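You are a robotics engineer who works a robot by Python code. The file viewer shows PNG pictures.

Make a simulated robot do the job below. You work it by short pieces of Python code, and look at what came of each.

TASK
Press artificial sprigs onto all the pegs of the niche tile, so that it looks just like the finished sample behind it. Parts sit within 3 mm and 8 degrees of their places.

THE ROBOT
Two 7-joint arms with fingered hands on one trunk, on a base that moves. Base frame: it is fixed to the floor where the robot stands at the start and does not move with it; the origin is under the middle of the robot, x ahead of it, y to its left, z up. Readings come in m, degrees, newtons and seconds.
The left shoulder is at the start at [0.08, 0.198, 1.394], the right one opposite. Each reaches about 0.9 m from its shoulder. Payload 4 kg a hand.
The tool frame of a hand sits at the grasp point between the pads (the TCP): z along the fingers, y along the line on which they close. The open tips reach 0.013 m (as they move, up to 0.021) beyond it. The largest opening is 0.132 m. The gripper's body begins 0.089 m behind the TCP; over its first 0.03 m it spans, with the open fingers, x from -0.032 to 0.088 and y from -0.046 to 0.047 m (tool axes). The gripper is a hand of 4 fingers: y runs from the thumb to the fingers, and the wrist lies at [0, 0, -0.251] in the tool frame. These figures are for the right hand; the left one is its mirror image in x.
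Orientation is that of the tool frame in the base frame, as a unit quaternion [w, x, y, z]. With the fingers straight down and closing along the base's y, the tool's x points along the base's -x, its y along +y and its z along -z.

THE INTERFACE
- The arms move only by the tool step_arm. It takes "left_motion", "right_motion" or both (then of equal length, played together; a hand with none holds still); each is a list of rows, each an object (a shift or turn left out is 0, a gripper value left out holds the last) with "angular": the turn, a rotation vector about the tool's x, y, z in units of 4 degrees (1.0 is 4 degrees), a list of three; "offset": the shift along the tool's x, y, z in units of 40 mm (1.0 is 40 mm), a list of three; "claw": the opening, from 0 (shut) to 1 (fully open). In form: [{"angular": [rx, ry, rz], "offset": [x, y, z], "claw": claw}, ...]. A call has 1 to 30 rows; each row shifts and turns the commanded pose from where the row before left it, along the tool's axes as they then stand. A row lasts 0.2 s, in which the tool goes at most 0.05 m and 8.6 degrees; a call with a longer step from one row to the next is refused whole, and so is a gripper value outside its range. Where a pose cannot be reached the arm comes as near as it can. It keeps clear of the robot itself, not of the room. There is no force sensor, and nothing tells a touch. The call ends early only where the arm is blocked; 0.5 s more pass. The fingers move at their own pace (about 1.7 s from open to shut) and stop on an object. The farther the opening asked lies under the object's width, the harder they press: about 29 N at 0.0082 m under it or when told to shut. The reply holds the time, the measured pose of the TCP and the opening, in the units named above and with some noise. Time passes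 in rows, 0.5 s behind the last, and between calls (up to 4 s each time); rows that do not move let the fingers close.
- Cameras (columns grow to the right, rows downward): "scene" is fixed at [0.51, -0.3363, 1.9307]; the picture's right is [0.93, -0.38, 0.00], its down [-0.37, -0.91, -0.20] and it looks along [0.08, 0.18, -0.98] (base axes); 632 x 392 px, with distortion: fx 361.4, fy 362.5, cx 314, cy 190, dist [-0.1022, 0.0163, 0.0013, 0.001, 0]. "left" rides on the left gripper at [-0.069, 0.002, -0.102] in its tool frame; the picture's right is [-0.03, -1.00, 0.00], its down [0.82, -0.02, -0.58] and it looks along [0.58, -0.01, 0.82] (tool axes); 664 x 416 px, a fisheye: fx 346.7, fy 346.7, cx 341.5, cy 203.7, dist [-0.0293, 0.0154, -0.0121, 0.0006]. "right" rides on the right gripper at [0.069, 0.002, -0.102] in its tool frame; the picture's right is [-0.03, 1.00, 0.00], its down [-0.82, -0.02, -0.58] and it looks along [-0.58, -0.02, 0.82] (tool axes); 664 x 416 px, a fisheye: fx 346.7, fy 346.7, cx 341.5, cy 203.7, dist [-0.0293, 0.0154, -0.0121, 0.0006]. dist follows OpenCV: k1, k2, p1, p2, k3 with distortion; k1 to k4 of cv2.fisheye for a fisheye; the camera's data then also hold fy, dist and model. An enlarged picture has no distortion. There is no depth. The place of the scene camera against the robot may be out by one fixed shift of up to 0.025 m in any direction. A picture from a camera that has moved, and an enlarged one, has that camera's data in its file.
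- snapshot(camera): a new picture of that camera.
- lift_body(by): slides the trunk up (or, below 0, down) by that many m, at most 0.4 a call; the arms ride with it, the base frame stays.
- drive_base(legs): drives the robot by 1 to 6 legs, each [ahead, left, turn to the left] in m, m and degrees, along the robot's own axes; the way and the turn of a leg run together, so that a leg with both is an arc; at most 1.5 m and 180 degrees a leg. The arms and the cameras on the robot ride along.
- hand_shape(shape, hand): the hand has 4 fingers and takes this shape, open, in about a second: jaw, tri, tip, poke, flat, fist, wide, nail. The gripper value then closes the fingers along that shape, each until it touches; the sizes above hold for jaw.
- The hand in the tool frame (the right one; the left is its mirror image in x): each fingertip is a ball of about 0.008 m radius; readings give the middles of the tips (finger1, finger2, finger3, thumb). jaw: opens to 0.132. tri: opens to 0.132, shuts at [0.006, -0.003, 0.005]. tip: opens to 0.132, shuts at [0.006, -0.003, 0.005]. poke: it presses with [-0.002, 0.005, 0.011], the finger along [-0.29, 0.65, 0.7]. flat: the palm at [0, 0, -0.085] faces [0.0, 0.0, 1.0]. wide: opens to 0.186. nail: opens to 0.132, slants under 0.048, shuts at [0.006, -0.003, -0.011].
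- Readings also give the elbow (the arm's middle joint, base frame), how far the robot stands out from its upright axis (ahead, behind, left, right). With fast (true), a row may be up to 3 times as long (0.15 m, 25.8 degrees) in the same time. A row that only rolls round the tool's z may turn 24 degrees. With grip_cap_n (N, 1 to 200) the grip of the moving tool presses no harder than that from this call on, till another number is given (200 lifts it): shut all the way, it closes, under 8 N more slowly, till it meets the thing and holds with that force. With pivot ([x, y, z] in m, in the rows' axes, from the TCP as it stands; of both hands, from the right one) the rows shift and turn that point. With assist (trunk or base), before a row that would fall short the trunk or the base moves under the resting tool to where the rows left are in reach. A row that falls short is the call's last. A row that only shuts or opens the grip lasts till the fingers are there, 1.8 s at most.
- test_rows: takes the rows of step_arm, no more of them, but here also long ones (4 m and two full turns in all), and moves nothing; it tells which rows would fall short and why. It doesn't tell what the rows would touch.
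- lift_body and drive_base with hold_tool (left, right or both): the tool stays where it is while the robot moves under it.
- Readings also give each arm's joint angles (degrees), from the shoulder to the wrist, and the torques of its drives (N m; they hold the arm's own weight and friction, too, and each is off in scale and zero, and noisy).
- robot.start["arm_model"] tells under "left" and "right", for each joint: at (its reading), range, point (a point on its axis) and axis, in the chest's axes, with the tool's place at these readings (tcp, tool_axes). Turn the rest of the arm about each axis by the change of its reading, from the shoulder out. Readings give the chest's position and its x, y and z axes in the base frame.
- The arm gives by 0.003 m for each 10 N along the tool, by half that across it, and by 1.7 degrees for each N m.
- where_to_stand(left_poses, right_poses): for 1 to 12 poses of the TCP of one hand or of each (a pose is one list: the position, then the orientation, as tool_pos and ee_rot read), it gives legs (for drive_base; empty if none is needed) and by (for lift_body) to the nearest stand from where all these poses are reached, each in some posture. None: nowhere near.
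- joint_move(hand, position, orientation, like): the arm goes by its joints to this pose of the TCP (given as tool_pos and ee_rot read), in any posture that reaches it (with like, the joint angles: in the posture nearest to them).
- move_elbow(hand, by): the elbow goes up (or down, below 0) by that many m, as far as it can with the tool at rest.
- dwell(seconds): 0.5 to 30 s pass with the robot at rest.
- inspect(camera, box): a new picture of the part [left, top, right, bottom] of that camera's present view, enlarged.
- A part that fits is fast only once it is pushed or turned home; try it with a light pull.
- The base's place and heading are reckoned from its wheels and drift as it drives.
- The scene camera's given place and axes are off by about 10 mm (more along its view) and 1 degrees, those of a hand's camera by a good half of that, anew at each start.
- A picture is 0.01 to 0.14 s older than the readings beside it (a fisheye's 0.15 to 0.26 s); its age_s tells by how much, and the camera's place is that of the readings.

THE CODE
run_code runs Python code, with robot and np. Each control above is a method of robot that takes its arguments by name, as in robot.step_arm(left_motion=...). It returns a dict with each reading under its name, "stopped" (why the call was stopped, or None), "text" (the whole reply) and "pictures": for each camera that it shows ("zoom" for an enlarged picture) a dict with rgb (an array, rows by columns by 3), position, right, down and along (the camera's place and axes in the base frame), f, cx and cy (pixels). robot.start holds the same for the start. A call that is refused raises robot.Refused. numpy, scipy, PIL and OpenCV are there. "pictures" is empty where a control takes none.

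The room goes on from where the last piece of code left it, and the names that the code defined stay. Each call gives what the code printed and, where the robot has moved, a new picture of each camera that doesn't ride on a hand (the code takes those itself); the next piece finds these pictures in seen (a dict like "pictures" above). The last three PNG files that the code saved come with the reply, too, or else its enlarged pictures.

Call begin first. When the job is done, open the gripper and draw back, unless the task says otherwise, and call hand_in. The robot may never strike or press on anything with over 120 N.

Request:
begin()

```text
The code runs in /workdir/runs/start0.
time: 0.0
left_tool_pos: [0.5017, -0.0456, 0.9873]
left_ee_rot: [-0.002, -0.001, 1.0, 0.0]
left_gripper_width: 0.1319
left_shape: jaw
left_fingertips: [[-0.0179, 0.0742, 0.0054], [0.0178, 0.0745, 0.0051], [0.0181, -0.0743, 0.0043], [-0.0185, -0.0741, 0.0052]]
left_joint angles: [-30.0, 19.6, 22.2, 74.7, 111.1, 158.2, -128.9]
left_joint torques: [0.7, 14.59, 12.49, 5.91, 0.08, -0.03, 0.19]
left_elbow: [0.2497, 0.0971, 1.1365]
right_tool_pos: [0.348, -0.3008, 0.9862]
right_ee_rot: [0.001, 0.0, 1.0, 0.0]
right_gripper_width: 0.132
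right_shape: jaw
right_fingertips: [[0.0182, 0.0739, 0.005], [-0.0182, 0.0746, 0.006], [-0.0185, -0.0738, 0.0054], [0.0179, -0.0741, 0.0049]]
right_joint angles: [20.9, -41.4, 67.9, 90.2, 110.8, 158.6, -0.1]
right_joint torques: [-0.99, 4.23, 12.1, 4.96, -0.07, -0.1, -0.06]
right_elbow: [0.0734, -0.1989, 1.1302]
trunk travel left (down, up): [-0.804, 0.036]
robot x, y, heading: [0.0009, -0.001, 0.1]
stands out: [0.596, 0.275, 0.289, 0.383]
chest position: [0.0027, -0.0008, 1.3938]
chest axes: [[1.0, 0.0, -0.0017], [0.0, 1.0, 0.0009], [0.0017, -0.0009, 1.0]]
at 0 s; pictures: scene
```

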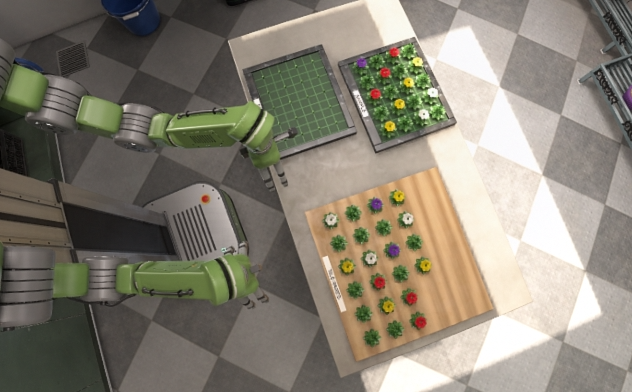

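```python
import json
print({k:(v if k!='pictures' else None) for k,v in robot.start.items() if k not in('text',)})
p=robot.start['pictures']['scene']; print({k:v for k,v in p.items() if k!='rgb'})
r1=robot.inspect(camera='scene',box=[330,25,470,165])
r2=robot.inspect(camera='scene',box=[230,30,370,170])
r3=robot.inspect(camera='scene',box=[300,165,500,365])
print({k:v for k,v in r1['pictures']['zoom'].items() if k!='rgb'}, r1['pictures']['zoom']['rgb'].shape)
```

```text
{'stopped': None, 'time': 0.0, 'left_tool_pos': [0.5017, -0.0456, 0.9873], 'left_ee_rot': [-0.002, -0.001, 1.0, 0.0], 'left_gripper_width': 0.1319, 'left_shape': 'jaw', 'left_fingertips': [[-0.0179, 0.0742, 0.0054], [0.0178, 0.0745, 0.0051], [0.0181, -0.0743, 0.0043], [-0.0185, -0.0741, 0.0052]], 'left_joint angles': [-30.0, 19.6, 22.2, 74.7, 111.1, 158.2, -128.9], 'left_joint torques': [0.7, 14.59, 12.49, 5.91, 0.08, -0.03, 0.19], 'left_elbow': [0.2497, 0.0971, 1.1365], 'right_tool_pos': [0.348, -0.3008, 0.9862], 'right_ee_rot': [0.001, 0.0, 1.0, 0.0], 'right_gripper_width': 0.132, 'right_shape': 'jaw', 'right_fingertips': [[0.0182, 0.0739, 0.005], [-0.0182, 0.0746, 0.006], [-0.0185, -0.0738, 0.0054], [0.0179, -0.0741, 0.0049]], 'right_joint angles': [20.9, -41.4, 67.9, 90.2, 110.8, 158.6, -0.1], 'right_joint torques': [-0.99, 4.23, 12.1, 4.96, -0.07, -0.1, -0.06], 'right_elbow': [0.0734, -0.1989, 1.1302], 'trunk travel left (down, up)': [-0.804, 0.036], 'robot x, y, heading': [0.0009, -0.001, 0.1], 'stands out': [0.596, 0.275, 0.289, 0.383], 'chest position': [0.0027, -0.0008, 1.3938], 'chest axes': [[1.0, 0.0, -0.0017], [0.0, 1.0, 0.0009], [0.0017, -0.0009, 1.0]], 'pictures': None, 'arm_model': {'left': {'at': [-29.98, 19.56, 22.22, 74.74, 111.07, 158.16, -128.93], 'range': [[-107.0, 107.0], [-66.0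, 124.0], [-26.0, 95.0], [2.0, 147.0], [-164.0, 164.0], [-164.0, 164.0], [-172.0, 172.0]], 'point': [[0.0774, 0.1988, 0.1002], [0.0776, 0.1987, 0.0001], [0.1266, 0.1705, -0.158], [0.2469, 0.1011, -0.259], [0.3365, 0.0494, -0.2474], [0.4972, -0.0433, -0.1544], [0.4973, -0.0434, -0.2244]], 'axis': [[-0.0017, 0.0009, 1.0], [-0.4997, -0.8662, -0.0001], [-0.4997, -0.8662, -0.0001], [-0.4997, -0.8662, -0.0001], [-0.7742, 0.4468, -0.4483], [-0.5455, 0.674, 0.4981], [-0.0026, 0.001, 1.0]], 'slides': [False, False, False, False, False, False, False], 'tcp': [0.4978, -0.0436, -0.4058], 'tool_axes': [[-1.0, -0.0001, -0.0026], [-0.0001, 1.0, -0.001], [0.0026, -0.001, -1.0]]}, 'right': {'at': [20.88, -41.44, 67.94, 90.17, 110.75, 158.57, -0.15], 'range': [[-107.0, 107.0], [-66.0, 124.0], [-26.0, 95.0], [2.0, 147.0], [-164.0, 164.0], [-164.0, 164.0], [-172.0, 172.0]], 'point': [[0.0774, -0.1962, 0.1005], [0.0776, -0.1963, 0.0004], [-0.026, -0.1568, -0.1257], [0.0743, -0.1951, -0.2597], [0.1709, -0.232, -0.2479], [0.344, -0.298, -0.1544], [0.3442, -0.298, -0.2244]], 'axis': [[0.0017, -0.0009, -1.0], [-0.3564, -0.9343, 0.0002], [-0.3564, -0.9343, 0.0002], [-0.3564, -0.9343, 0.0002], [0.8342, -0.3181, 0.4505], [0.8674, -0.0026, -0.4976], [0.0029, -0.0008, -1.0]], 'slides': [False, False, False, False, False, False, False], 'tcp': [0.3447, -0.2982, -0.4057], 'tool_axes': [[-1.0, 0.0, -0.0029], [0.0, 1.0, -0.0008], [0.0029, -0.0008, -1.0]]}}}
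{'position': array([ 0.51  , -0.3363,  1.9307]), 'right': array([ 0.9256, -0.3784,  0.    ]), 'down': array([-0.3708, -0.9072, -0.1987]), 'along': array([ 0.0752,  0.1839, -0.9801]), 'f': 361.4, 'cx': 314.0, 'cy': 190.0, 'fy': 362.5, 'dist': array([-0.1022,  0.0163,  0.0013,  0.001 ,  0.    ]), 'model': 'radial', 'age_s': 0.041}
{'position': array([ 0.51  , -0.3363,  1.9307]), 'right': array([ 0.9256, -0.3784,  0.    ]), 'down': array([-0.3708, -0.9072, -0.1987]), 'along': array([ 0.0752,  0.1839, -0.9801]), 'f': 958.8, 'cx': 79.0, 'cy': 455.5, 'age_s': 0.041} (389, 632, 3)
at 0 s; pictures: 002_zoom.png, 003_zoom.png, 004_zoom.png
```

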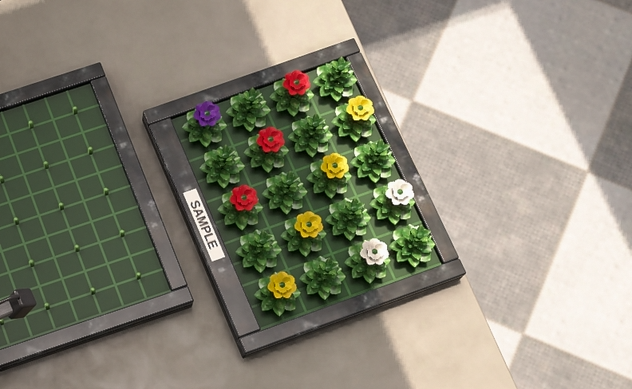

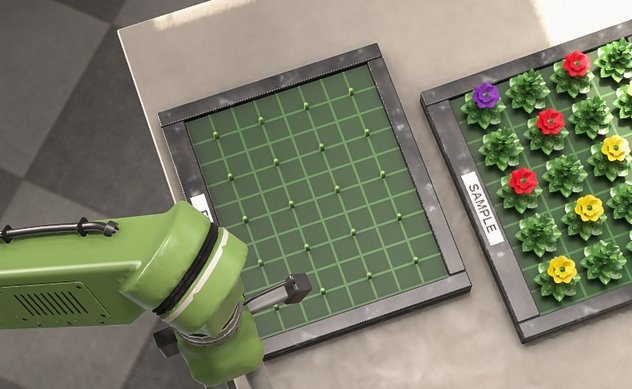

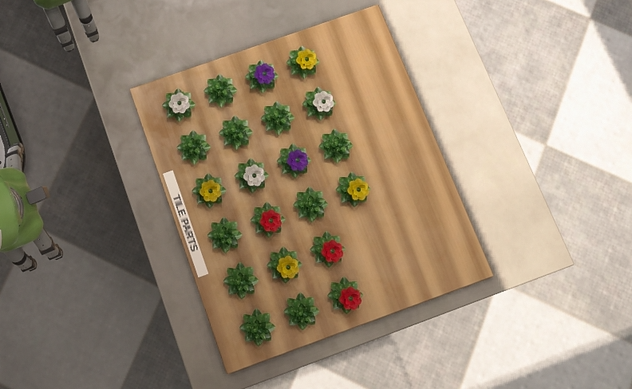

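```python
r1=robot.inspect(camera='scene',box=[345,40,450,105])
r2=robot.inspect(camera='scene',box=[350,85,455,150])
r3=robot.inspect(camera='scene',box=[315,185,425,255])
```

```text
at 0 s; pictures: 005_zoom.png, 006_zoom.png, 007_zoom.png
```

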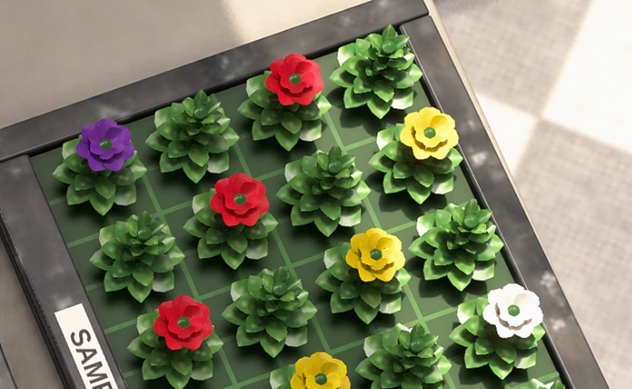

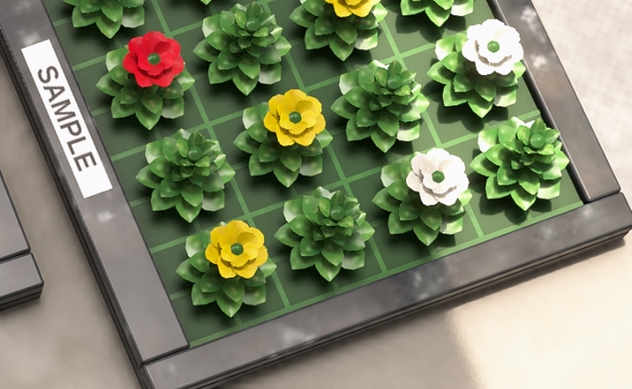

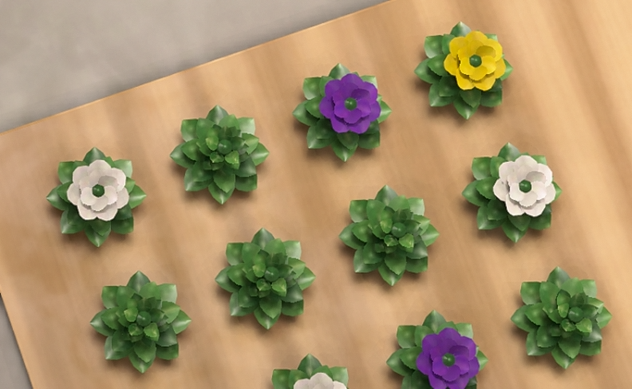

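```python
import cv2, numpy as np
from PIL import Image
from scipy.spatial.transform import Rotation as Rot
np.set_printoptions(precision=4,suppress=True,linewidth=150)
def q2R(q): return Rot.from_quat([q[1],q[2],q[3],q[0]]).as_matrix()
def R2q(R):
    q=Rot.from_matrix(R).as_quat(); return [q[3],q[0],q[1],q[2]]
def camR(p): return np.array([p['right'],p['down'],p['along']],float).T
def Kof(p): return np.array([[p['f'],0,p['cx']],[0,p.get('fy',p['f']),p['cy']],[0,0,1.]])
def ray(p,uv):
    uv=np.array(uv,float).reshape(-1,1,2)
    K=Kof(p)
    if 'dist' in p and p.get('model')=='radial':
        n=cv2.undistortPoints(uv,K,np.array(p['dist'],float))
    elif 'dist' in p:
        n=cv2.fisheye.undistortPoints(uv,K,np.array(p['dist'],float)[:4])
    else:
        n=cv2.undistortPoints(uv,K,None)
    n=n.reshape(-1,2); d=np.c_[n,np.ones(len(n))]@camR(p).T
    return d/np.linalg.norm(d,axis=1,keepdims=True)
def onz(p,uv,z):
    d=ray(p,uv); o=np.array(p['position'],float)
    return o+d*((z-o[2])/d[:,2])[:,None]
def proj(p,X):
    X=np.array(X,float).reshape(-1,3); c=(X-np.array(p['position']))@camR(p); K=Kof(p)
    if 'dist' in p and p.get('model')=='radial':
        u,_=cv2.projectPoints(c,np.zeros(3),np.zeros(3),K,np.array(p['dist'],float))
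    elif 'dist' in p:
        u,_=cv2.fisheye.projectPoints(c.reshape(-1,1,3),np.zeros(3),np.zeros(3),K,np.array(p['dist'],float)[:4])
    else:
        u,_=cv2.projectPoints(c,np.zeros(3),np.zeros(3),K,None)
    return u.reshape(-1,2)
def save(a,name,s=1):
    im=Image.fromarray(np.asarray(a,np.uint8))
    if s!=1: im=im.resize((int(im.width*s),int(im.height*s)),Image.LANCZOS)
    im.save(name)
a=robot.snapshot(camera='left'); b=robot.snapshot(camera='right')
print(a['text'])
print({k:v for k,v in a['pictures']['left'].items() if k!='rgb'})
save(a['pictures']['left']['rgb'],'l.png',1.5); save(b['pictures']['right']['rgb'],'r.png',1.5)
S=robot.start['pictures']['scene']
for z in (0.75,0.8,0.85):
    print(z, onz(S,[[331,219],[372,338],[398,197],[419,321],[245,68],[322,44],[356,133],[338,61],[414,37],[457,123],[376,152]],z))
```

```text
taken
{'position': array([ 0.5698, -0.0436,  1.0874]), 'right': array([ 0.026 , -0.9997, -0.0013]), 'down': array([-0.8154, -0.0219,  0.5784]), 'along': array([-0.5782, -0.014 , -0.8157]), 'f': 346.7, 'cx': 341.5, 'cy': 203.7, 'fy': 346.7, 'dist': array([-0.0293,  0.0154, -0.0121,  0.0006]), 'model': 'fisheye', 'age_s': 0.261}
0.75 [[ 0.6156 -0.2255  0.75  ]
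 [ 0.5902 -0.6196  0.75  ]
 [ 0.851  -0.2427  0.75  ]
 [ 0.7486 -0.6307  0.75  ]
 [ 0.5389  0.3992  0.75  ]
 [ 0.8359  0.3833  0.75  ]
 [ 0.8108  0.0159  0.75  ]
 [ 0.8627  0.2956  0.75  ]
 [ 1.1693  0.2848  0.75  ]
 [ 1.1594 -0.0826  0.75  ]
 [ 0.8469 -0.0725  0.75  ]]
0.8 [[ 0.6111 -0.2302  0.8   ]
 [ 0.5868 -0.6076  0.8   ]
 [ 0.8366 -0.2467  0.8   ]
 [ 0.7385 -0.6183  0.8   ]
 [ 0.5377  0.368   0.8   ]
 [ 0.8221  0.3528  0.8   ]
 [ 0.7981  0.001   0.8   ]
 [ 0.8478  0.2689  0.8   ]
 [ 1.1413  0.2585  0.8   ]
 [ 1.1319 -0.0934  0.8   ]
 [ 0.8326 -0.0837  0.8   ]]
0.85 [[ 0.6067 -0.2349  0.85  ]
 [ 0.5834 -0.5956  0.85  ]
 [ 0.8222 -0.2507  0.85  ]
 [ 0.7284 -0.6058  0.85  ]
 [ 0.5364  0.3369  0.85  ]
 [ 0.8083  0.3223  0.85  ]
 [ 0.7854 -0.0139  0.85  ]
 [ 0.8329  0.2421  0.85  ]
 [ 1.1134  0.2322  0.85  ]
 [ 1.1044 -0.1041  0.85  ]
 [ 0.8183 -0.0949  0.85  ]]
at 0 s; pictures: l.png, r.png
```

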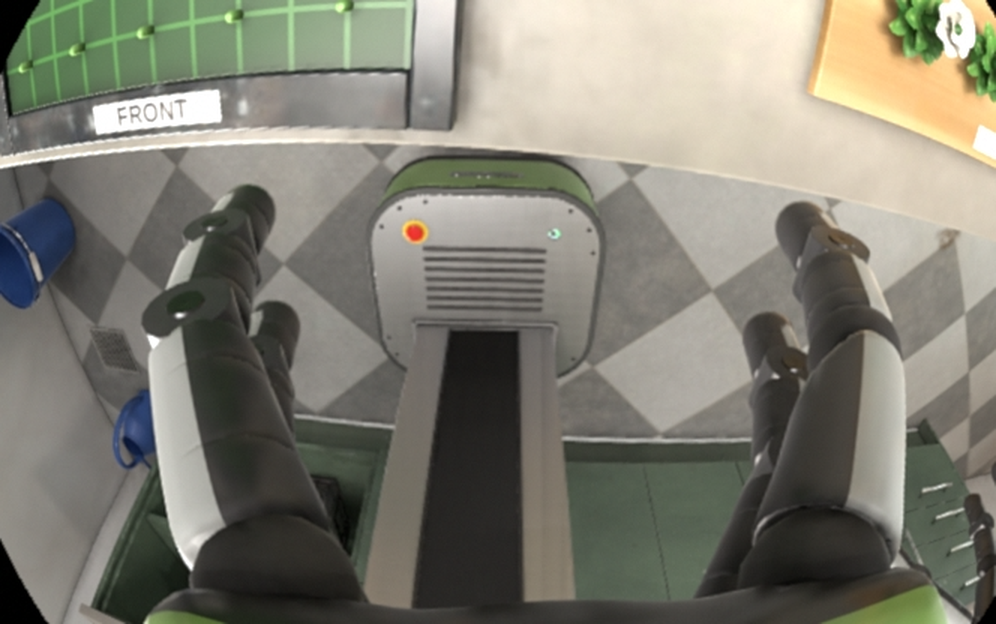

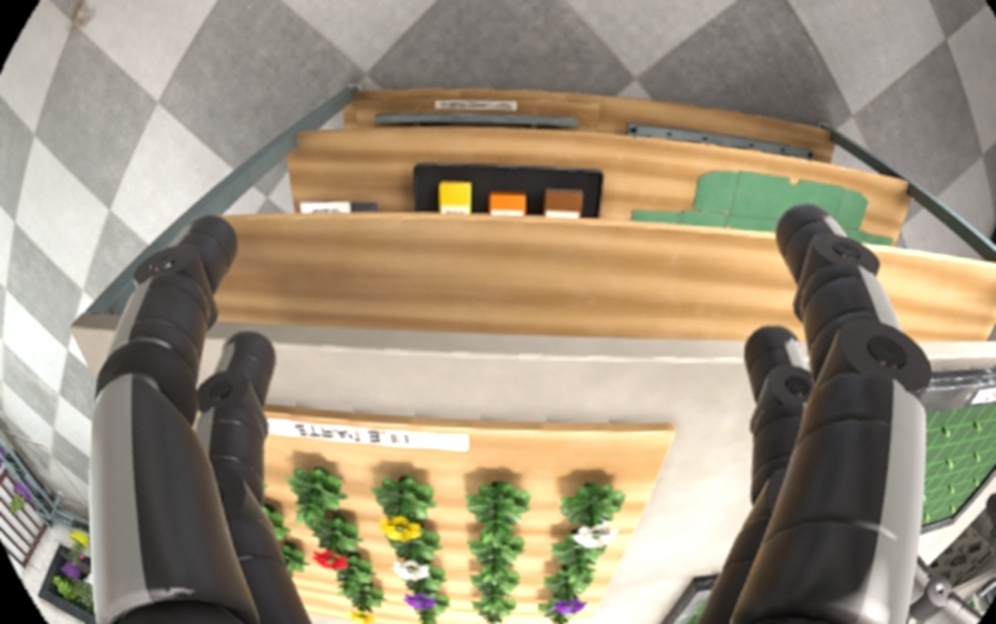

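```python
def tri(obs):
    A=np.zeros((3,3)); B=np.zeros(3)
    L=[]
    for p,uv in obs:
        d=ray(p,uv)[0]; o=np.array(p['position'],float); M=np.eye(3)-np.outer(d,d); A+=M; B+=M@o; L.append((M,o))
    X=np.linalg.solve(A,B)
    return X,[float(np.linalg.norm(M@(X-o))) for M,o in L]
L0=a['pictures']['left']; R0=b['pictures']['right']
print(tri([(L0,[810/1.5,92/1.5]),(R0,[675/1.5,426/1.5])]))
print(tri([(L0,[810/1.5,92/1.5]),(R0,[675/1.5,426/1.5]),(S,[305,211])]))
print(tri([(L0,[955/1.5,27/1.5]),(R0,[593/1.5,535/1.5])]))
print(tri([(L0,[955/1.5,27/1.5]),(R0,[593/1.5,535/1.5]),(S,[331,219])]))
print(R0['position'],camR(R0))
```

```text
(array([ 0.5416, -0.1911,  0.8615]), [0.0037399023251881553, 0.0037399023251881154])
(array([ 0.5423, -0.1885,  0.8626]), [0.003034814715131557, 0.005433969172261729, 0.0038442205119478263])
(array([ 0.5997, -0.2464,  0.9054]), [0.00742586275718325, 0.00742586275718312])
(array([ 0.6004, -0.2437,  0.9064]), [0.006970375688278162, 0.008501730705340911, 0.0036983689309058815])
[ 0.2792 -0.2989  1.0899] [[ 0.0252  0.8161  0.5775]
 [ 0.9997 -0.0213 -0.0136]
 [ 0.0012  0.5776 -0.8164]]
at 0 s; pictures: none, as the robot has not moved
```

```python
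print('table corners',onz(S,[[228,39],[340,377],[534,304]],0.85))
print('table edge L0',onz(L0,np.array([[200,140],[500,134],[800,180],[950,215]])/1.5,0.85))
print('table edge R0',onz(R0,np.array([[80,327],[500,337],[900,345]])/1.5,0.85))
for z in (0.25,0.3,0.35): print('base front',onz(L0,np.array([[490,158],[370,250],[605,250]])/1.5,z))
qd=[0,0,1,0]
P=[[0.60,-0.24,0.89],[0.58,-0.60,0.89],[0.82,-0.25,0.89],[0.73,-0.60,0.89],[0.58,0.28,0.89],[0.76,0.28,0.89],[0.76,0.04,0.89],[0.58,0.04,0.89]]
def wts(P,hand='right',q=qd):
    r=robot.where_to_stand(**{hand+'_poses':[list(p)+list(q) for p in P]}); return r['text']
print(wts(P)); print(wts(P[:4])); print(wts(P[4:])); print(wts(P[4:],'left'))
```

```text
table corners [[ 0.5191  0.4659  0.85  ]
 [ 0.4572 -0.6592  0.85  ]
 [ 1.0717 -0.7042  0.85  ]]
table edge L0 [[ 0.5049  0.1212  0.85  ]
 [ 0.4999 -0.0394  0.85  ]
 [ 0.4887 -0.2008  0.85  ]
 [ 0.4832 -0.3369  0.85  ]]
table edge R0 [[ 0.4609 -0.6485  0.85  ]
 [ 0.4715 -0.3107  0.85  ]
 [ 0.4939 -0.0053  0.85  ]]
base front [[ 0.28   -0.0126  0.25  ]
 [ 0.0977  0.2143  0.25  ]
 [ 0.1076 -0.2273  0.25  ]]
base front [[ 0.2973 -0.0144  0.3   ]
 [ 0.1259  0.1989  0.3   ]
 [ 0.1352 -0.2163  0.3   ]]
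base front [[ 0.3146 -0.0163  0.35  ]
 [ 0.1541  0.1835  0.35  ]
 [ 0.1628 -0.2054  0.35  ]]
legs: None
by: None
legs: [[0.15, -0.225, 0.0], [0.0, 0.0, 30.0]]
by: -0.1
legs: [[0.15, 0.3, 0.0], [0.0, 0.0, 15.0]]
by: -0.1
legs: [[0.15, 0.0, 0.0], [0.0, 0.0, -15.0]]
by: -0.1
at 0 s; pictures: scene
```

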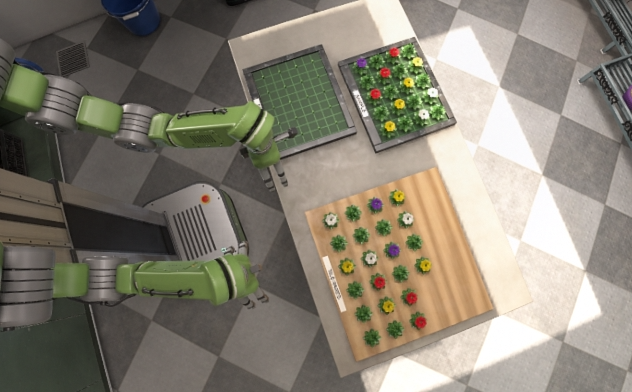

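```python
ST={'r':robot.start}
CMD={}
def upd(r):
    if 'right_tool_pos' in r: ST['r']=r
    if r.get('stopped'): print('STOPPED:',r['stopped'])
    return r
def pose(h='right',r=None):
    r=r or ST['r']; return np.array(r[h+'_tool_pos'],float), q2R(r[h+'_ee_rot'])
RD=np.diag([-1.,1,-1])
def Rz(a): return Rot.from_euler('z',a,degrees=True).as_matrix()
def Ry(a): return Rot.from_euler('y',a,degrees=True).as_matrix()
def Rx(a): return Rot.from_euler('x',a,degrees=True).as_matrix()
def mkrows(p0,R0_,p1,R1,step=0.035,ang=7,claw=None):
    rv=Rot.from_matrix(R0_.T@R1).as_rotvec()
    n=int(max(1,np.ceil(np.linalg.norm(p1-p0)/step-1e-9),np.ceil(np.degrees(np.linalg.norm(rv))/ang-1e-9)))
    rows=[];R=R0_.copy()
    for i in range(n):
        row={'offset':(R.T@((p1-p0)/n)/0.04).tolist(),'angular':(np.degrees(rv)/n/4).tolist()}
        if claw is not None: row['claw']=float(claw)
        rows.append(row); R=R@Rot.from_rotvec(rv/n).as_matrix()
    return rows
def move(p,R=None,h='right',step=0.035,ang=7,claw=None,test=False,**kw):
    p0,R0_=pose(h); p=np.array(p,float); R=R0_ if R is None else R
    rows=mkrows(p0,R0_,p,R,step,ang,claw)
    if test: return robot.test_rows(**{h+'_motion':rows})['text']
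    for i in range(0,len(rows),30):
        r=upd(robot.step_arm(**{h+'_motion':rows[i:i+30]},**kw))
        if r.get('stopped'): break
    return r
def err(p,R,h='right'):
    p1,R1=pose(h); return (p1-np.array(p))*1000, np.degrees(Rot.from_matrix(R1@R.T).as_rotvec())
Rt=Ry(-40)@RD
print(Rt)
print(move([0.42,-0.30,0.90],Rt,test=True))
```

```text
[[-0.766   0.      0.6428]
 [ 0.      1.      0.    ]
 [-0.6428  0.     -0.766 ]]
right hand would fall short: row 5, 6 (row 5: joint 5 at its end (1 is at the shoulder); short by 0.007 m and 3.0 degrees; another posture of the arm reaches the last pose; with assist the robot looks for a place from which the rows are in reach)
right fingertips at the last pose, as now bent (base frame): [[0.408, -0.224, 0.886], [0.436, -0.224, 0.909], [0.436, -0.372, 0.909], [0.408, -0.372, 0.886]]
at 0 s; pictures: scene
```

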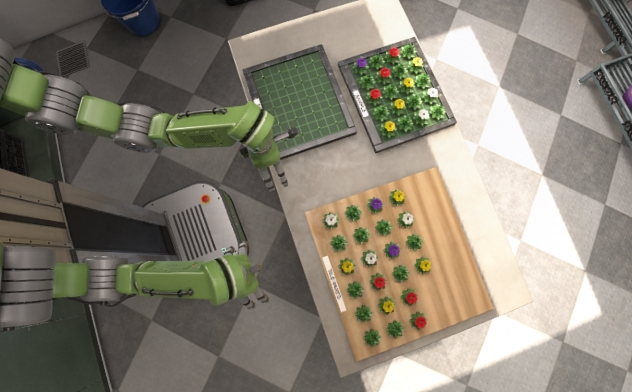

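```python
from scipy.optimize import least_squares
AM=robot.start['arm_model']
def rotm(ax,a):
    K=np.array([[0,-ax[2],ax[1]],[ax[2],0,-ax[0]],[-ax[1],ax[0],0]]); return np.eye(3)+np.sin(a)*K+(1-np.cos(a))*K@K
def fk(q,h='right',pts=False):
    m=AM[h]; R=np.eye(3); t=np.zeros(3); P=[]
    for i in range(7):
        ax=np.array(m['axis'][i]); ax=ax/np.linalg.norm(ax); pt=np.array(m['point'][i])
        P.append(R@pt+t)
        Ri=rotm(ax,np.radians(q[i]-m['at'][i]))
        t=t+R@(pt-Ri@pt); R=R@Ri
    p=R@np.array(m['tcp'])+t; Rr=R@np.array(m['tool_axes']).T
    return (p,Rr,np.array(P)) if pts else (p,Rr)
def ik(p,R,q0,h='right'):
    rg=np.array(AM[h]['range'])
    def f(q):
        pp,RR=fk(q,h); return np.r_[(pp-p)*1000,np.degrees(Rot.from_matrix(RR@R.T).as_rotvec())*3,(q-q0)*0.002]
    s=least_squares(f,np.clip(q0,rg[:,0]+2.1,rg[:,1]-2.1),bounds=(rg[:,0]+2,rg[:,1]-2),max_nfev=40)
    return s.x,np.linalg.norm(s.fun[:6])
q0=np.array(AM['right']['at'])
import time; t=time.time()
for dz in (-0.5,-0.4,-0.3,-0.2):
    print(dz,[(rr,round(ik(np.array([0.0776+rr,-0.196,dz]),RD,q0)[1],1)) for rr in (0.25,0.35,0.45,0.5,0.55,0.58,0.6,0.62,0.64)])
print(time.time()-t)
for rr in (0.3,0.4,0.5,0.58): print(ik(np.array([0.0776+rr,-0.196,-0.35]),RD,q0))
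```

```text
-0.5 [(0.25, np.float64(0.0)), (0.35, np.float64(0.0)), (0.45, np.float64(0.0)), (0.5, np.float64(0.0)), (0.55, np.float64(0.0)), (0.58, np.float64(0.0)), (0.6, np.float64(1.7)), (0.62, np.float64(12.8)), (0.64, np.float64(24.1))]
-0.4 [(0.25, np.float64(0.0)), (0.35, np.float64(0.0)), (0.45, np.float64(0.0)), (0.5, np.float64(0.0)), (0.55, np.float64(0.0)), (0.58, np.float64(0.0)), (0.6, np.float64(0.0)), (0.62, np.float64(0.0)), (0.64, np.float64(5.9))]
-0.3 [(0.25, np.float64(26.0)), (0.35, np.float64(21.1)), (0.45, np.float64(0.0)), (0.5, np.float64(0.0)), (0.55, np.float64(0.0)), (0.58, np.float64(0.0)), (0.6, np.float64(0.0)), (0.62, np.float64(0.0)), (0.64, np.float64(0.0))]
-0.2 [(0.25, np.float64(77.3)), (0.35, np.float64(71.1)), (0.45, np.float64(32.6)), (0.5, np.float64(0.0)), (0.55, np.float64(0.0)), (0.58, np.float64(0.0)), (0.6, np.float64(0.0)), (0.62, np.float64(0.0)), (0.64, np.float64(0.0))]
4.612473726272583
(array([ -0.0799, -49.4479,  92.0338,  74.8989, 107.6232, 162.    ,  17.6704]), np.float64(0.0001498162120172746))
(array([ -0.0599, -18.0621,  79.3947,  56.1522, 107.6232, 162.    ,  17.6504]), np.float64(0.00017906653903251014))
(array([ -0.048 ,  16.3304,  45.6381,  55.4145, 107.9817, 161.6144,  17.9969]), np.float64(0.00017137899727485815))
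(array([ -0.0429,  41.6512,  23.6027,  43.3114, 126.4692, 139.4898,  36.472 ]), np.float64(0.0004027193089405574))
at 0 s; pictures: none, as the robot has not moved
```

```python
Rt=Ry(-26)@RD
t=move([0.41,-0.30,0.875],Rt,test=True); print(t)
if 'short' not in t.split('\n')[0] or 'no row' in t:
    r=move([0.41,-0.30,0.875],Rt); print(r['text']); print(err([0.41,-0.30,0.875],Rt))
    R1=robot.snapshot(camera='right')['pictures']['right']; save(R1['rgb'][::-1,::-1],'r.png',1.5)
```

```text
every row is in reach
right fingertips at the last pose, as now bent (base frame): [[0.395, -0.224, 0.864], [0.427, -0.224, 0.879], [0.427, -0.372, 0.879], [0.395, -0.372, 0.864]]
time: 2.0
left_tool_pos: [0.5017, -0.0454, 0.987]
left_ee_rot: [-0.002, -0.001, 1.0, 0.001]
left_gripper_width: 0.1319
left_shape: jaw
left_fingertips: [[-0.0179, 0.0742, 0.0054], [0.0178, 0.0745, 0.0051], [0.0181, -0.0743, 0.0043], [-0.0185, -0.0741, 0.0052]]
left_joint angles: [-30.0, 17.4, 27.9, 71.1, 111.0, 158.2, -129.0]
left_joint torques: [0.44, 14.57, 12.69, 5.93, 0.08, -0.02, 0.18]
left_elbow: [0.2497, 0.0971, 1.1365]
right_tool_pos: [0.4063, -0.2989, 0.8778]
right_ee_rot: [0.224, 0.002, 0.975, 0.0]
right_gripper_width: 0.132
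right_shape: jaw
right_fingertips: [[0.0182, 0.0739, 0.005], [-0.0182, 0.0746, 0.006], [-0.0185, -0.0738, 0.0054], [0.0179, -0.0741, 0.0049]]
right_joint angles: [25.1, -32.1, 26.7, 107.7, 162.8, 94.1, 36.9]
right_joint torques: [-0.64, 2.53, 9.36, 5.91, 0.15, -0.32, -0.09]
right_elbow: [0.0197, -0.1675, 1.0735]
right joints allow a turn about the tool's z of: [130.0, -210.0]
trunk travel left (down, up): [-0.804, 0.036]
robot x, y, heading: [0.0009, -0.001, 0.1]
stands out: [0.596, 0.275, 0.289, 0.381]
chest position: [0.0024, -0.0018, 1.3874]
chest axes: [[1.0, 0.0, -0.0017], [0.0, 1.0, 0.0009], [0.0017, -0.0009, 1.0]]
(array([-3.7,  1.1,  2.8]), array([ 0.0515,  0.1224, -0.2232]))
at 2 s; pictures: scene, r.png
```

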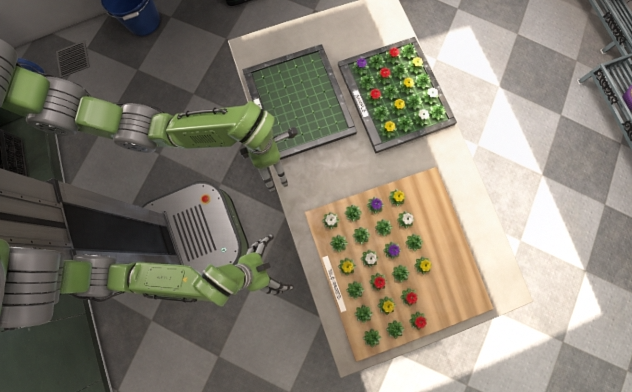

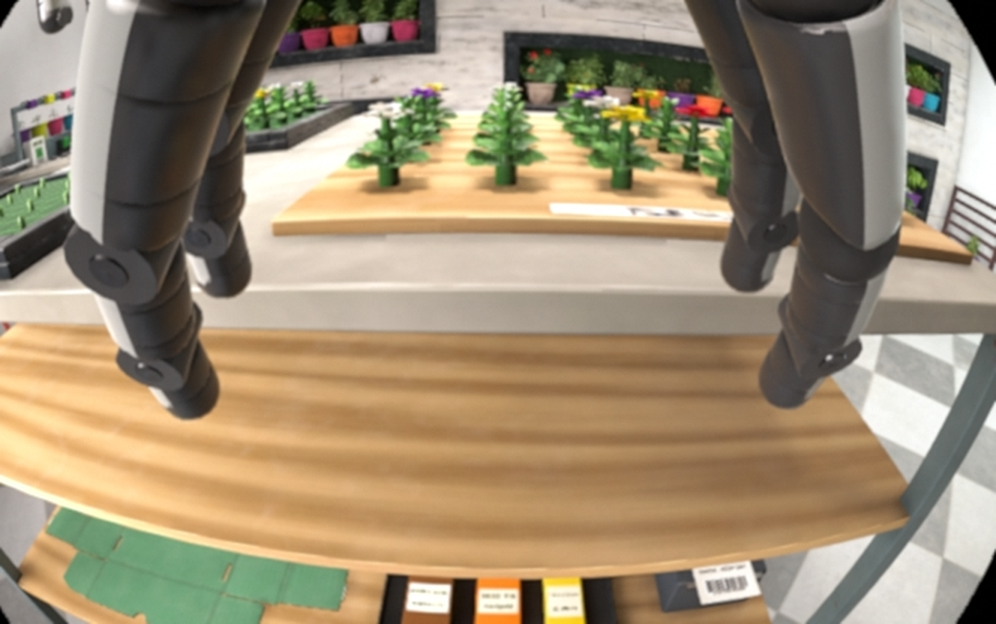

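```python
def zoom(box,cam='right',name=None,flip=True,s=1.5):
    z=robot.inspect(camera=cam,box=[int(v) for v in box])['pictures']['zoom']
    if name: save(z['rgb'][::-1,::-1] if flip else z['rgb'],name,s)
    return z
for i in range(3):
    r=upd(robot.dwell(seconds=0.5)); print(r['time'],err([0.41,-0.30,0.875],Rt))
Z1=zoom([275,283,385,363],name='z1.png'); Z2=zoom([350,283,460,363],name='z2.png');Z3=zoom([195,283,305,363],name='z3.png')
print({k:v for k,v in Z1.items() if k!='rgb'},Z1['rgb'].shape)
```

```text
2.5 (array([-3.7,  1.1,  2.9]), array([ 0.0515,  0.1224, -0.2232]))
3.0 (array([-3.7,  1.1,  2.9]), array([ 0.0515,  0.1224, -0.2232]))
3.5 (array([-3.7,  1.1,  2.9]), array([ 0.0515,  0.1224, -0.2232]))
{'position': array([ 0.2998, -0.2976,  0.94  ]), 'right': array([0.0257, 0.9996, 0.0153]), 'down': array([ 0.481 , -0.0258,  0.8764]), 'along': array([ 0.8764, -0.0152, -0.4815]), 'f': 1910.3, 'cx': 402.7, 'cy': -373.5, 'age_s': 0.198} (664, 664, 3)
at 4 s; pictures: scene, z1.png, z2.png, z3.png
```

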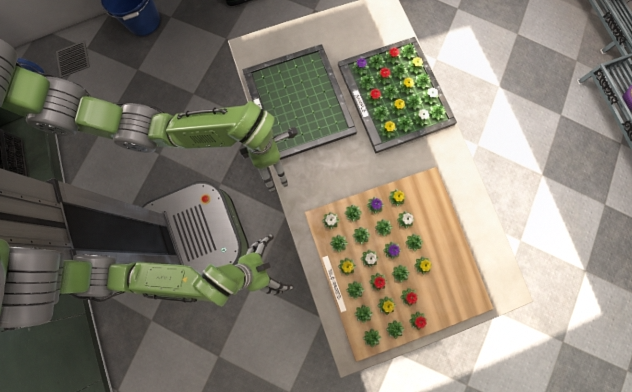

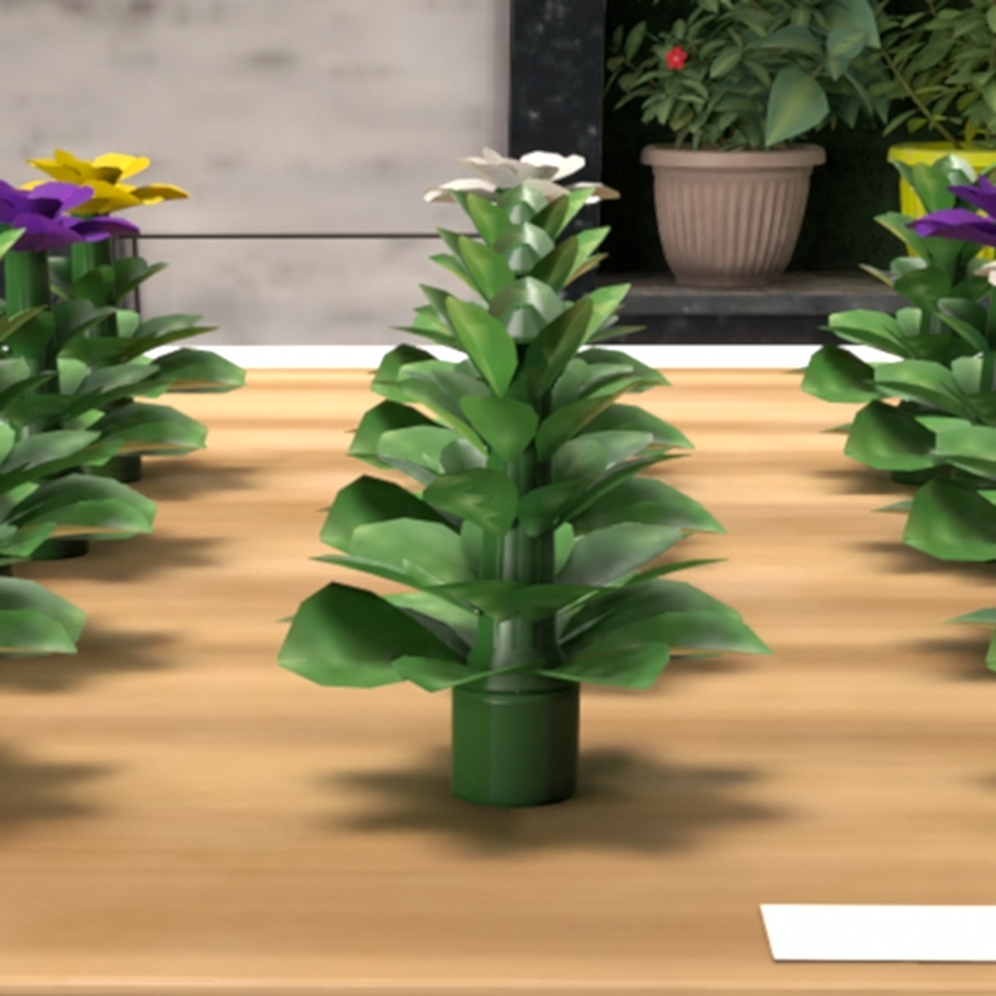

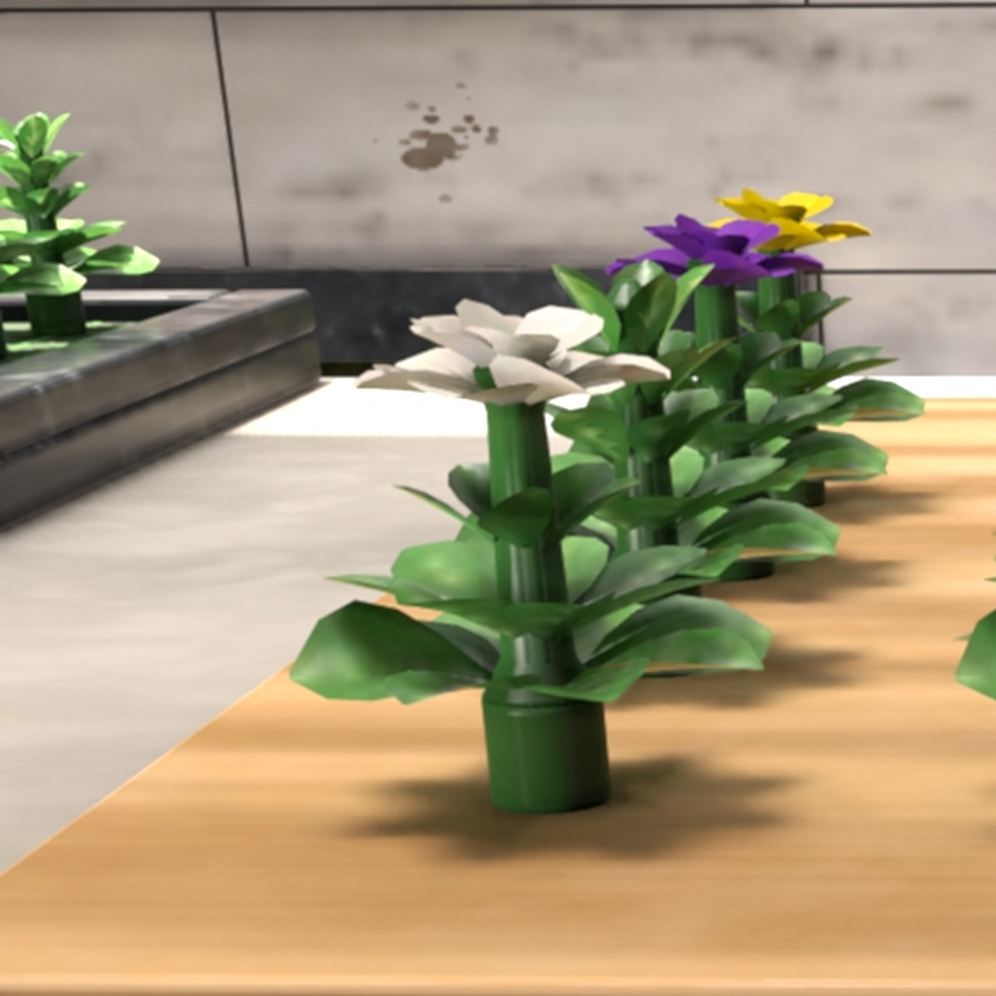

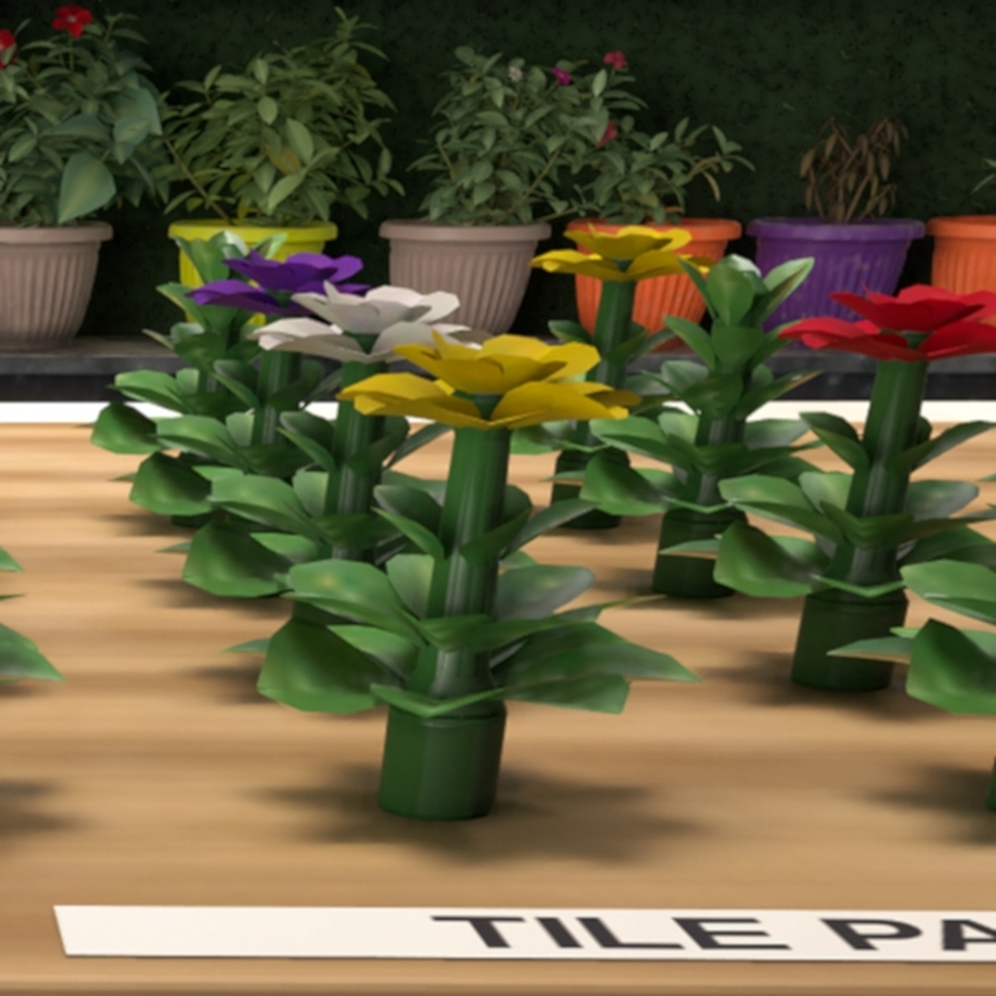

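```python
r=move([0.38,-0.30,1.0],RD); print(err([0.38,-0.30,1.0],RD))
def claw(c,h='right',n=1,**kw):
    return upd(robot.step_arm(**{h+'_motion':[{'claw':float(c)}]*n},**kw))
ims=[]
for sh in ('tri','tip','nail'):
    r=upd(robot.hand_shape(shape=sh,hand='right')); print(sh,r['right_gripper_width'],r['right_fingertips'])
    row=[]
    for c in (0.5,0.3,0.15,0.05,0.0):
        r=claw(c); print('  ',c,r['right_gripper_width'],r['right_fingertips'])
        if c in (0.3,0.05): row.append(robot.snapshot(camera='right')['pictures']['right']['rgb'][::-1,::-1])
    ims.append(np.hstack(row))
save(np.vstack(ims),'shapes.png')
```

```text
(array([ 0.6,  2.2, -1.6]), array([ 0.1146, -0.2292,  0.2292]))
tri 0.132 [[0.0182, 0.0739, 0.005], [-0.0182, 0.0746, 0.006], [-0.0185, -0.0738, 0.0054], [0.0179, -0.0741, 0.0049]]
   0.5 0.0657 [[0.0188, 0.0404, 0.0056], [-0.0177, 0.0404, 0.0057], [-0.0175, -0.0405, 0.0067], [0.0186, -0.0418, 0.0052]]
   0.3 0.0329 [[0.0181, 0.0176, 0.0032], [-0.0188, 0.0186, 0.003], [-0.018, -0.0172, 0.003], [0.0179, -0.0213, 0.0039]]
   0.15 0.0192 [[0.0183, 0.0179, 0.0049], [-0.018, 0.0181, 0.0052], [-0.0179, -0.0174, 0.005], [0.0173, -0.0184, 0.0058]]
   0.05 0.0061 [[0.0172, 0.0096, 0.005], [-0.0174, 0.0104, 0.0033], [-0.0175, -0.0102, 0.0036], [0.0183, -0.0106, 0.0052]]
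   0.0 0.0002 [[0.0181, 0.0048, 0.0053], [-0.0178, 0.0054, 0.0037], [-0.0183, -0.0046, 0.0033], [0.0176, -0.0052, 0.0035]]
tip 0.1223 [[0.0179, 0.0681, 0.0067], [-0.0183, 0.0694, 0.0073], [-0.0179, -0.0692, 0.0077], [0.0182, -0.0691, 0.0068]]
   0.5 0.0661 [[0.0177, 0.0399, 0.0047], [-0.0185, 0.0398, 0.0046], [-0.0184, -0.0405, 0.0052], [0.018, -0.0418, 0.0047]]
   0.3 0.0385 [[0.0179, 0.0274, 0.0053], [-0.0175, 0.027, 0.0052], [-0.0184, -0.0265, 0.0056], [0.0183, -0.0276, 0.0049]]
   0.15 0.0192 [[0.0176, 0.0183, 0.0052], [-0.018, 0.017, 0.0045], [-0.0182, -0.0172, 0.0053], [0.0189, -0.0186, 0.0051]]
   0.05 0.0084 [[0.0186, 0.0074, 0.0034], [-0.0179, 0.009, 0.0037], [-0.0188, -0.008, 0.0044], [0.018, -0.0105, 0.0041]]
   0.0 0.0002 [[0.0177, 0.0053, 0.0044], [-0.0177, 0.005, 0.0037], [-0.0178, -0.0042, 0.0044], [0.0177, -0.0049, 0.0038]]
nail 0.1214 [[0.0176, 0.0701, 0.0067], [-0.0185, 0.0715, 0.0058], [-0.0178, -0.0704, 0.006], [0.0176, -0.0695, 0.0075]]
   0.5 0.0675 [[0.0178, 0.0345, 0.0014], [-0.0183, 0.0347, 0.001], [-0.0176, -0.0351, 0.001], [0.0178, -0.0394, 0.0031]]
   0.3 0.0379 [[0.0179, 0.0269, -0.0106], [-0.0175, 0.0273, -0.0106], [-0.0175, -0.0271, -0.0114], [0.0176, -0.0282, -0.0095]]
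   0.15 0.0191 [[0.0181, 0.0172, -0.0115], [-0.0184, 0.0181, -0.0108], [-0.0181, -0.0161, -0.0125], [0.0172, -0.018, -0.0117]]
   0.05 0.0057 [[0.0179, 0.0065, -0.0129], [-0.0181, 0.0076, -0.0125], [-0.0178, -0.0079, -0.013], [0.0181, -0.0101, -0.0121]]
   0.0 0.0002 [[0.018, 0.0052, -0.0119], [-0.0177, 0.0042, -0.0117], [-0.018, -0.0047, -0.0128], [0.0182, -0.0046, -0.0123]]
at 27 s; pictures: scene, shapes.png
```

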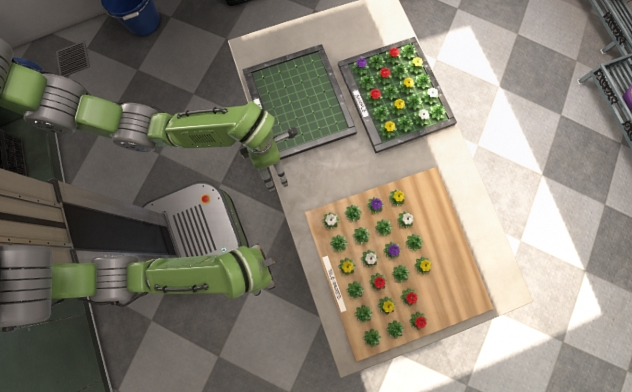

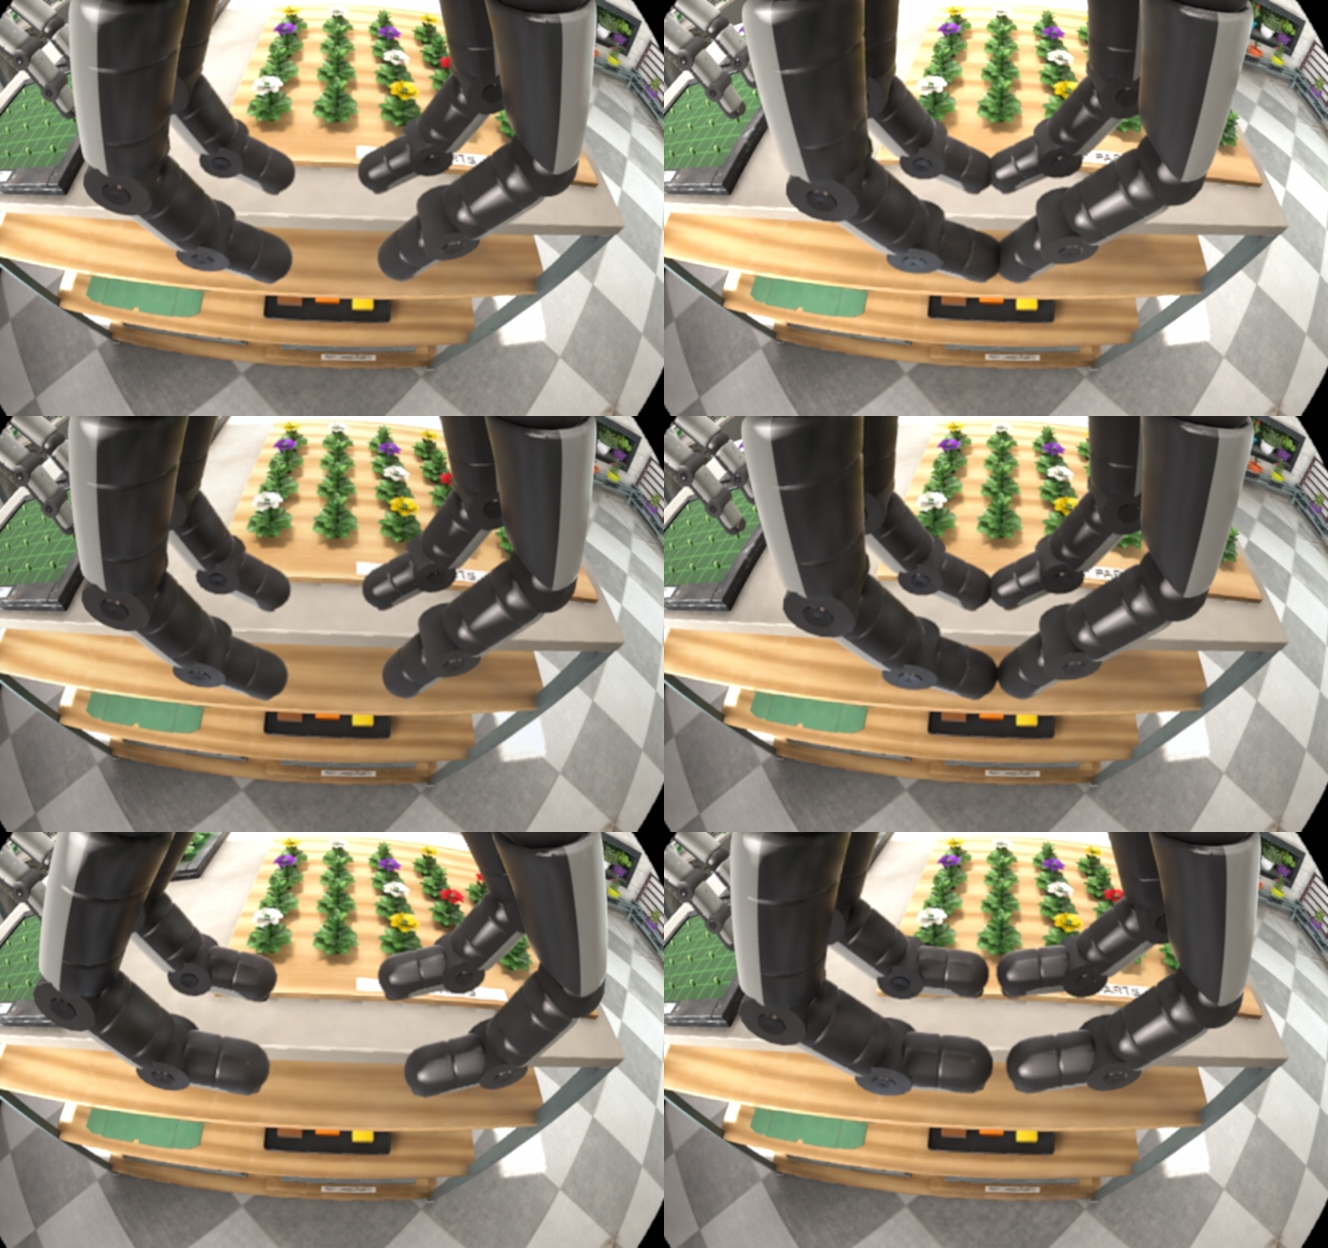

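```python
print('floor things',onz(S,[[135,35],[30,70],[62,185],[75,270],[110,380]],0.0))
r=upd(robot.hand_shape(shape='jaw',hand='right'))
RL=Rx(-25)@Rz(90)@RD
print(move([0.50,-0.045,1.03],RD,h='left',test=True).split('\n')[0])
r=move([0.50,-0.045,1.03],RD,h='left')
t=move([0.52,0.12,1.03],RL,h='left',test=True); print(t)
if t.startswith('every'):
    r=move([0.52,0.12,1.03],RL,h='left'); print(r['text']); print(err([0.52,0.12,1.03],RL,'left'))
```

```text
floor things [[-0.0094  1.3721  0.    ]
 [-0.7252  1.4358  0.    ]
 [-0.6767  0.605   0.    ]
 [-0.7252  0.1106  0.    ]
 [-0.7088 -0.5026  0.    ]]
every row is in reach
every row is in reach
left fingertips at the last pose, as now bent (base frame): [[0.447, 0.134, 1.017], [0.447, 0.101, 1.032], [0.595, 0.101, 1.032], [0.595, 0.133, 1.017]]
time: 32.4
left_tool_pos: [0.5214, 0.1213, 1.029]
left_ee_rot: [-0.157, -0.689, 0.691, -0.154]
left_gripper_width: 0.1319
left_shape: jaw
left_fingertips: [[-0.0179, 0.0742, 0.0054], [0.0178, 0.0745, 0.0051], [0.0181, -0.0743, 0.0043], [-0.0185, -0.0741, 0.0052]]
left_joint angles: [4.0, 1.2, 47.0, 68.7, 140.6, 156.8, -59.1]
left_joint torques: [0.13, 11.43, 13.07, 5.97, 0.42, 0.34, 0.23]
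left_elbow: [0.2311, 0.2079, 1.1495]
right_tool_pos: [0.3821, -0.2967, 0.9992]
right_ee_rot: [0.0, -0.002, 1.0, 0.001]
right_gripper_width: 0.1319
right_shape: jaw
right_fingertips: [[0.0182, 0.074, 0.0053], [-0.0175, 0.0742, 0.0051], [-0.0179, -0.0733, 0.0062], [0.0183, -0.0743, 0.0067]]
right_joint angles: [18.5, -35.1, 68.7, 82.8, 111.8, 157.7, 2.9]
right_joint torques: [-1.06, 5.67, 12.62, 5.04, -0.14, -0.13, -0.04]
right_elbow: [0.105, -0.2059, 1.1465]
left joints allow a turn about the tool's z of: [120.0, -230.0]
trunk travel left (down, up): [-0.809, 0.031]
robot x, y, heading: [0.0009, -0.001, 0.1]
stands out: [0.604, 0.275, 0.284, 0.38]
chest position: [0.0022, 0.0006, 1.4042]
chest axes: [[1.0, 0.0, -0.0018], [0.0, 1.0, -0.0002], [0.0018, 0.0002, 1.0]]
(array([ 1.4,  1.3, -1. ]), array([-0.4003,  0.2022, -0.2108]))
at 32 s; pictures: scene
```

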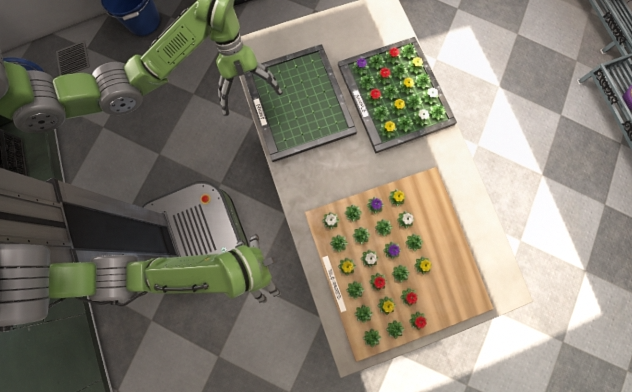

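```python
r=move([0.42,-0.25,1.02],RD)
r=upd(robot.drive_base(legs=[[0.0,0.30,-3.0],[0.13,0,0]])); print(r['text'])
def snap(cam='right',name=None,s=1.5):
    p=robot.snapshot(camera=cam)['pictures'][cam]
    if name: save(p['rgb'][::-1,::-1] if cam!='scene' else p['rgb'],name,s)
    return p
snap('right','r.png'); snap('left','l.png');
```

```text
time: 37.9
left_tool_pos: [0.6635, 0.3831, 1.0288]
left_ee_rot: [-0.16, -0.669, 0.71, -0.147]
left_gripper_width: 0.1319
left_shape: jaw
left_fingertips: [[-0.0179, 0.0742, 0.0054], [0.0178, 0.0745, 0.0051], [0.0181, -0.0743, 0.0043], [-0.0185, -0.0741, 0.0052]]
left_joint angles: [3.9, 2.8, 42.2, 72.4, 139.1, 158.5, -60.3]
left_joint torques: [0.74, 11.71, 12.81, 5.89, 0.37, 0.33, 0.15]
left_elbow: [0.3794, 0.4858, 1.1469]
right_tool_pos: [0.5424, 0.0154, 1.0192]
right_ee_rot: [-0.002, 0.028, 1.0, -0.001]
right_gripper_width: 0.1319
right_shape: jaw
right_fingertips: [[0.0182, 0.074, 0.0053], [-0.0175, 0.0742, 0.0051], [-0.0179, -0.0733, 0.0062], [0.0183, -0.0743, 0.0067]]
right_joint angles: [9.3, -32.5, 76.2, 72.1, 112.8, 156.3, 13.3]
right_joint torques: [-0.66, 6.23, 13.74, 5.18, -0.09, -0.05, -0.1]
right_elbow: [0.258, 0.0815, 1.1729]
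trunk travel left (down, up): [-0.819, 0.021]
robot x, y, heading: [0.1361, 0.2938, -3.6]
stands out: [0.604, 0.275, 0.282, 0.336]
chest position: [0.1415, 0.2918, 1.4084]
chest axes: [[0.9984, -0.0573, -0.0031], [0.0573, 0.9984, 0.0002], [0.0031, -0.0004, 1.0]]
at 38 s; pictures: scene, r.png, l.png
```

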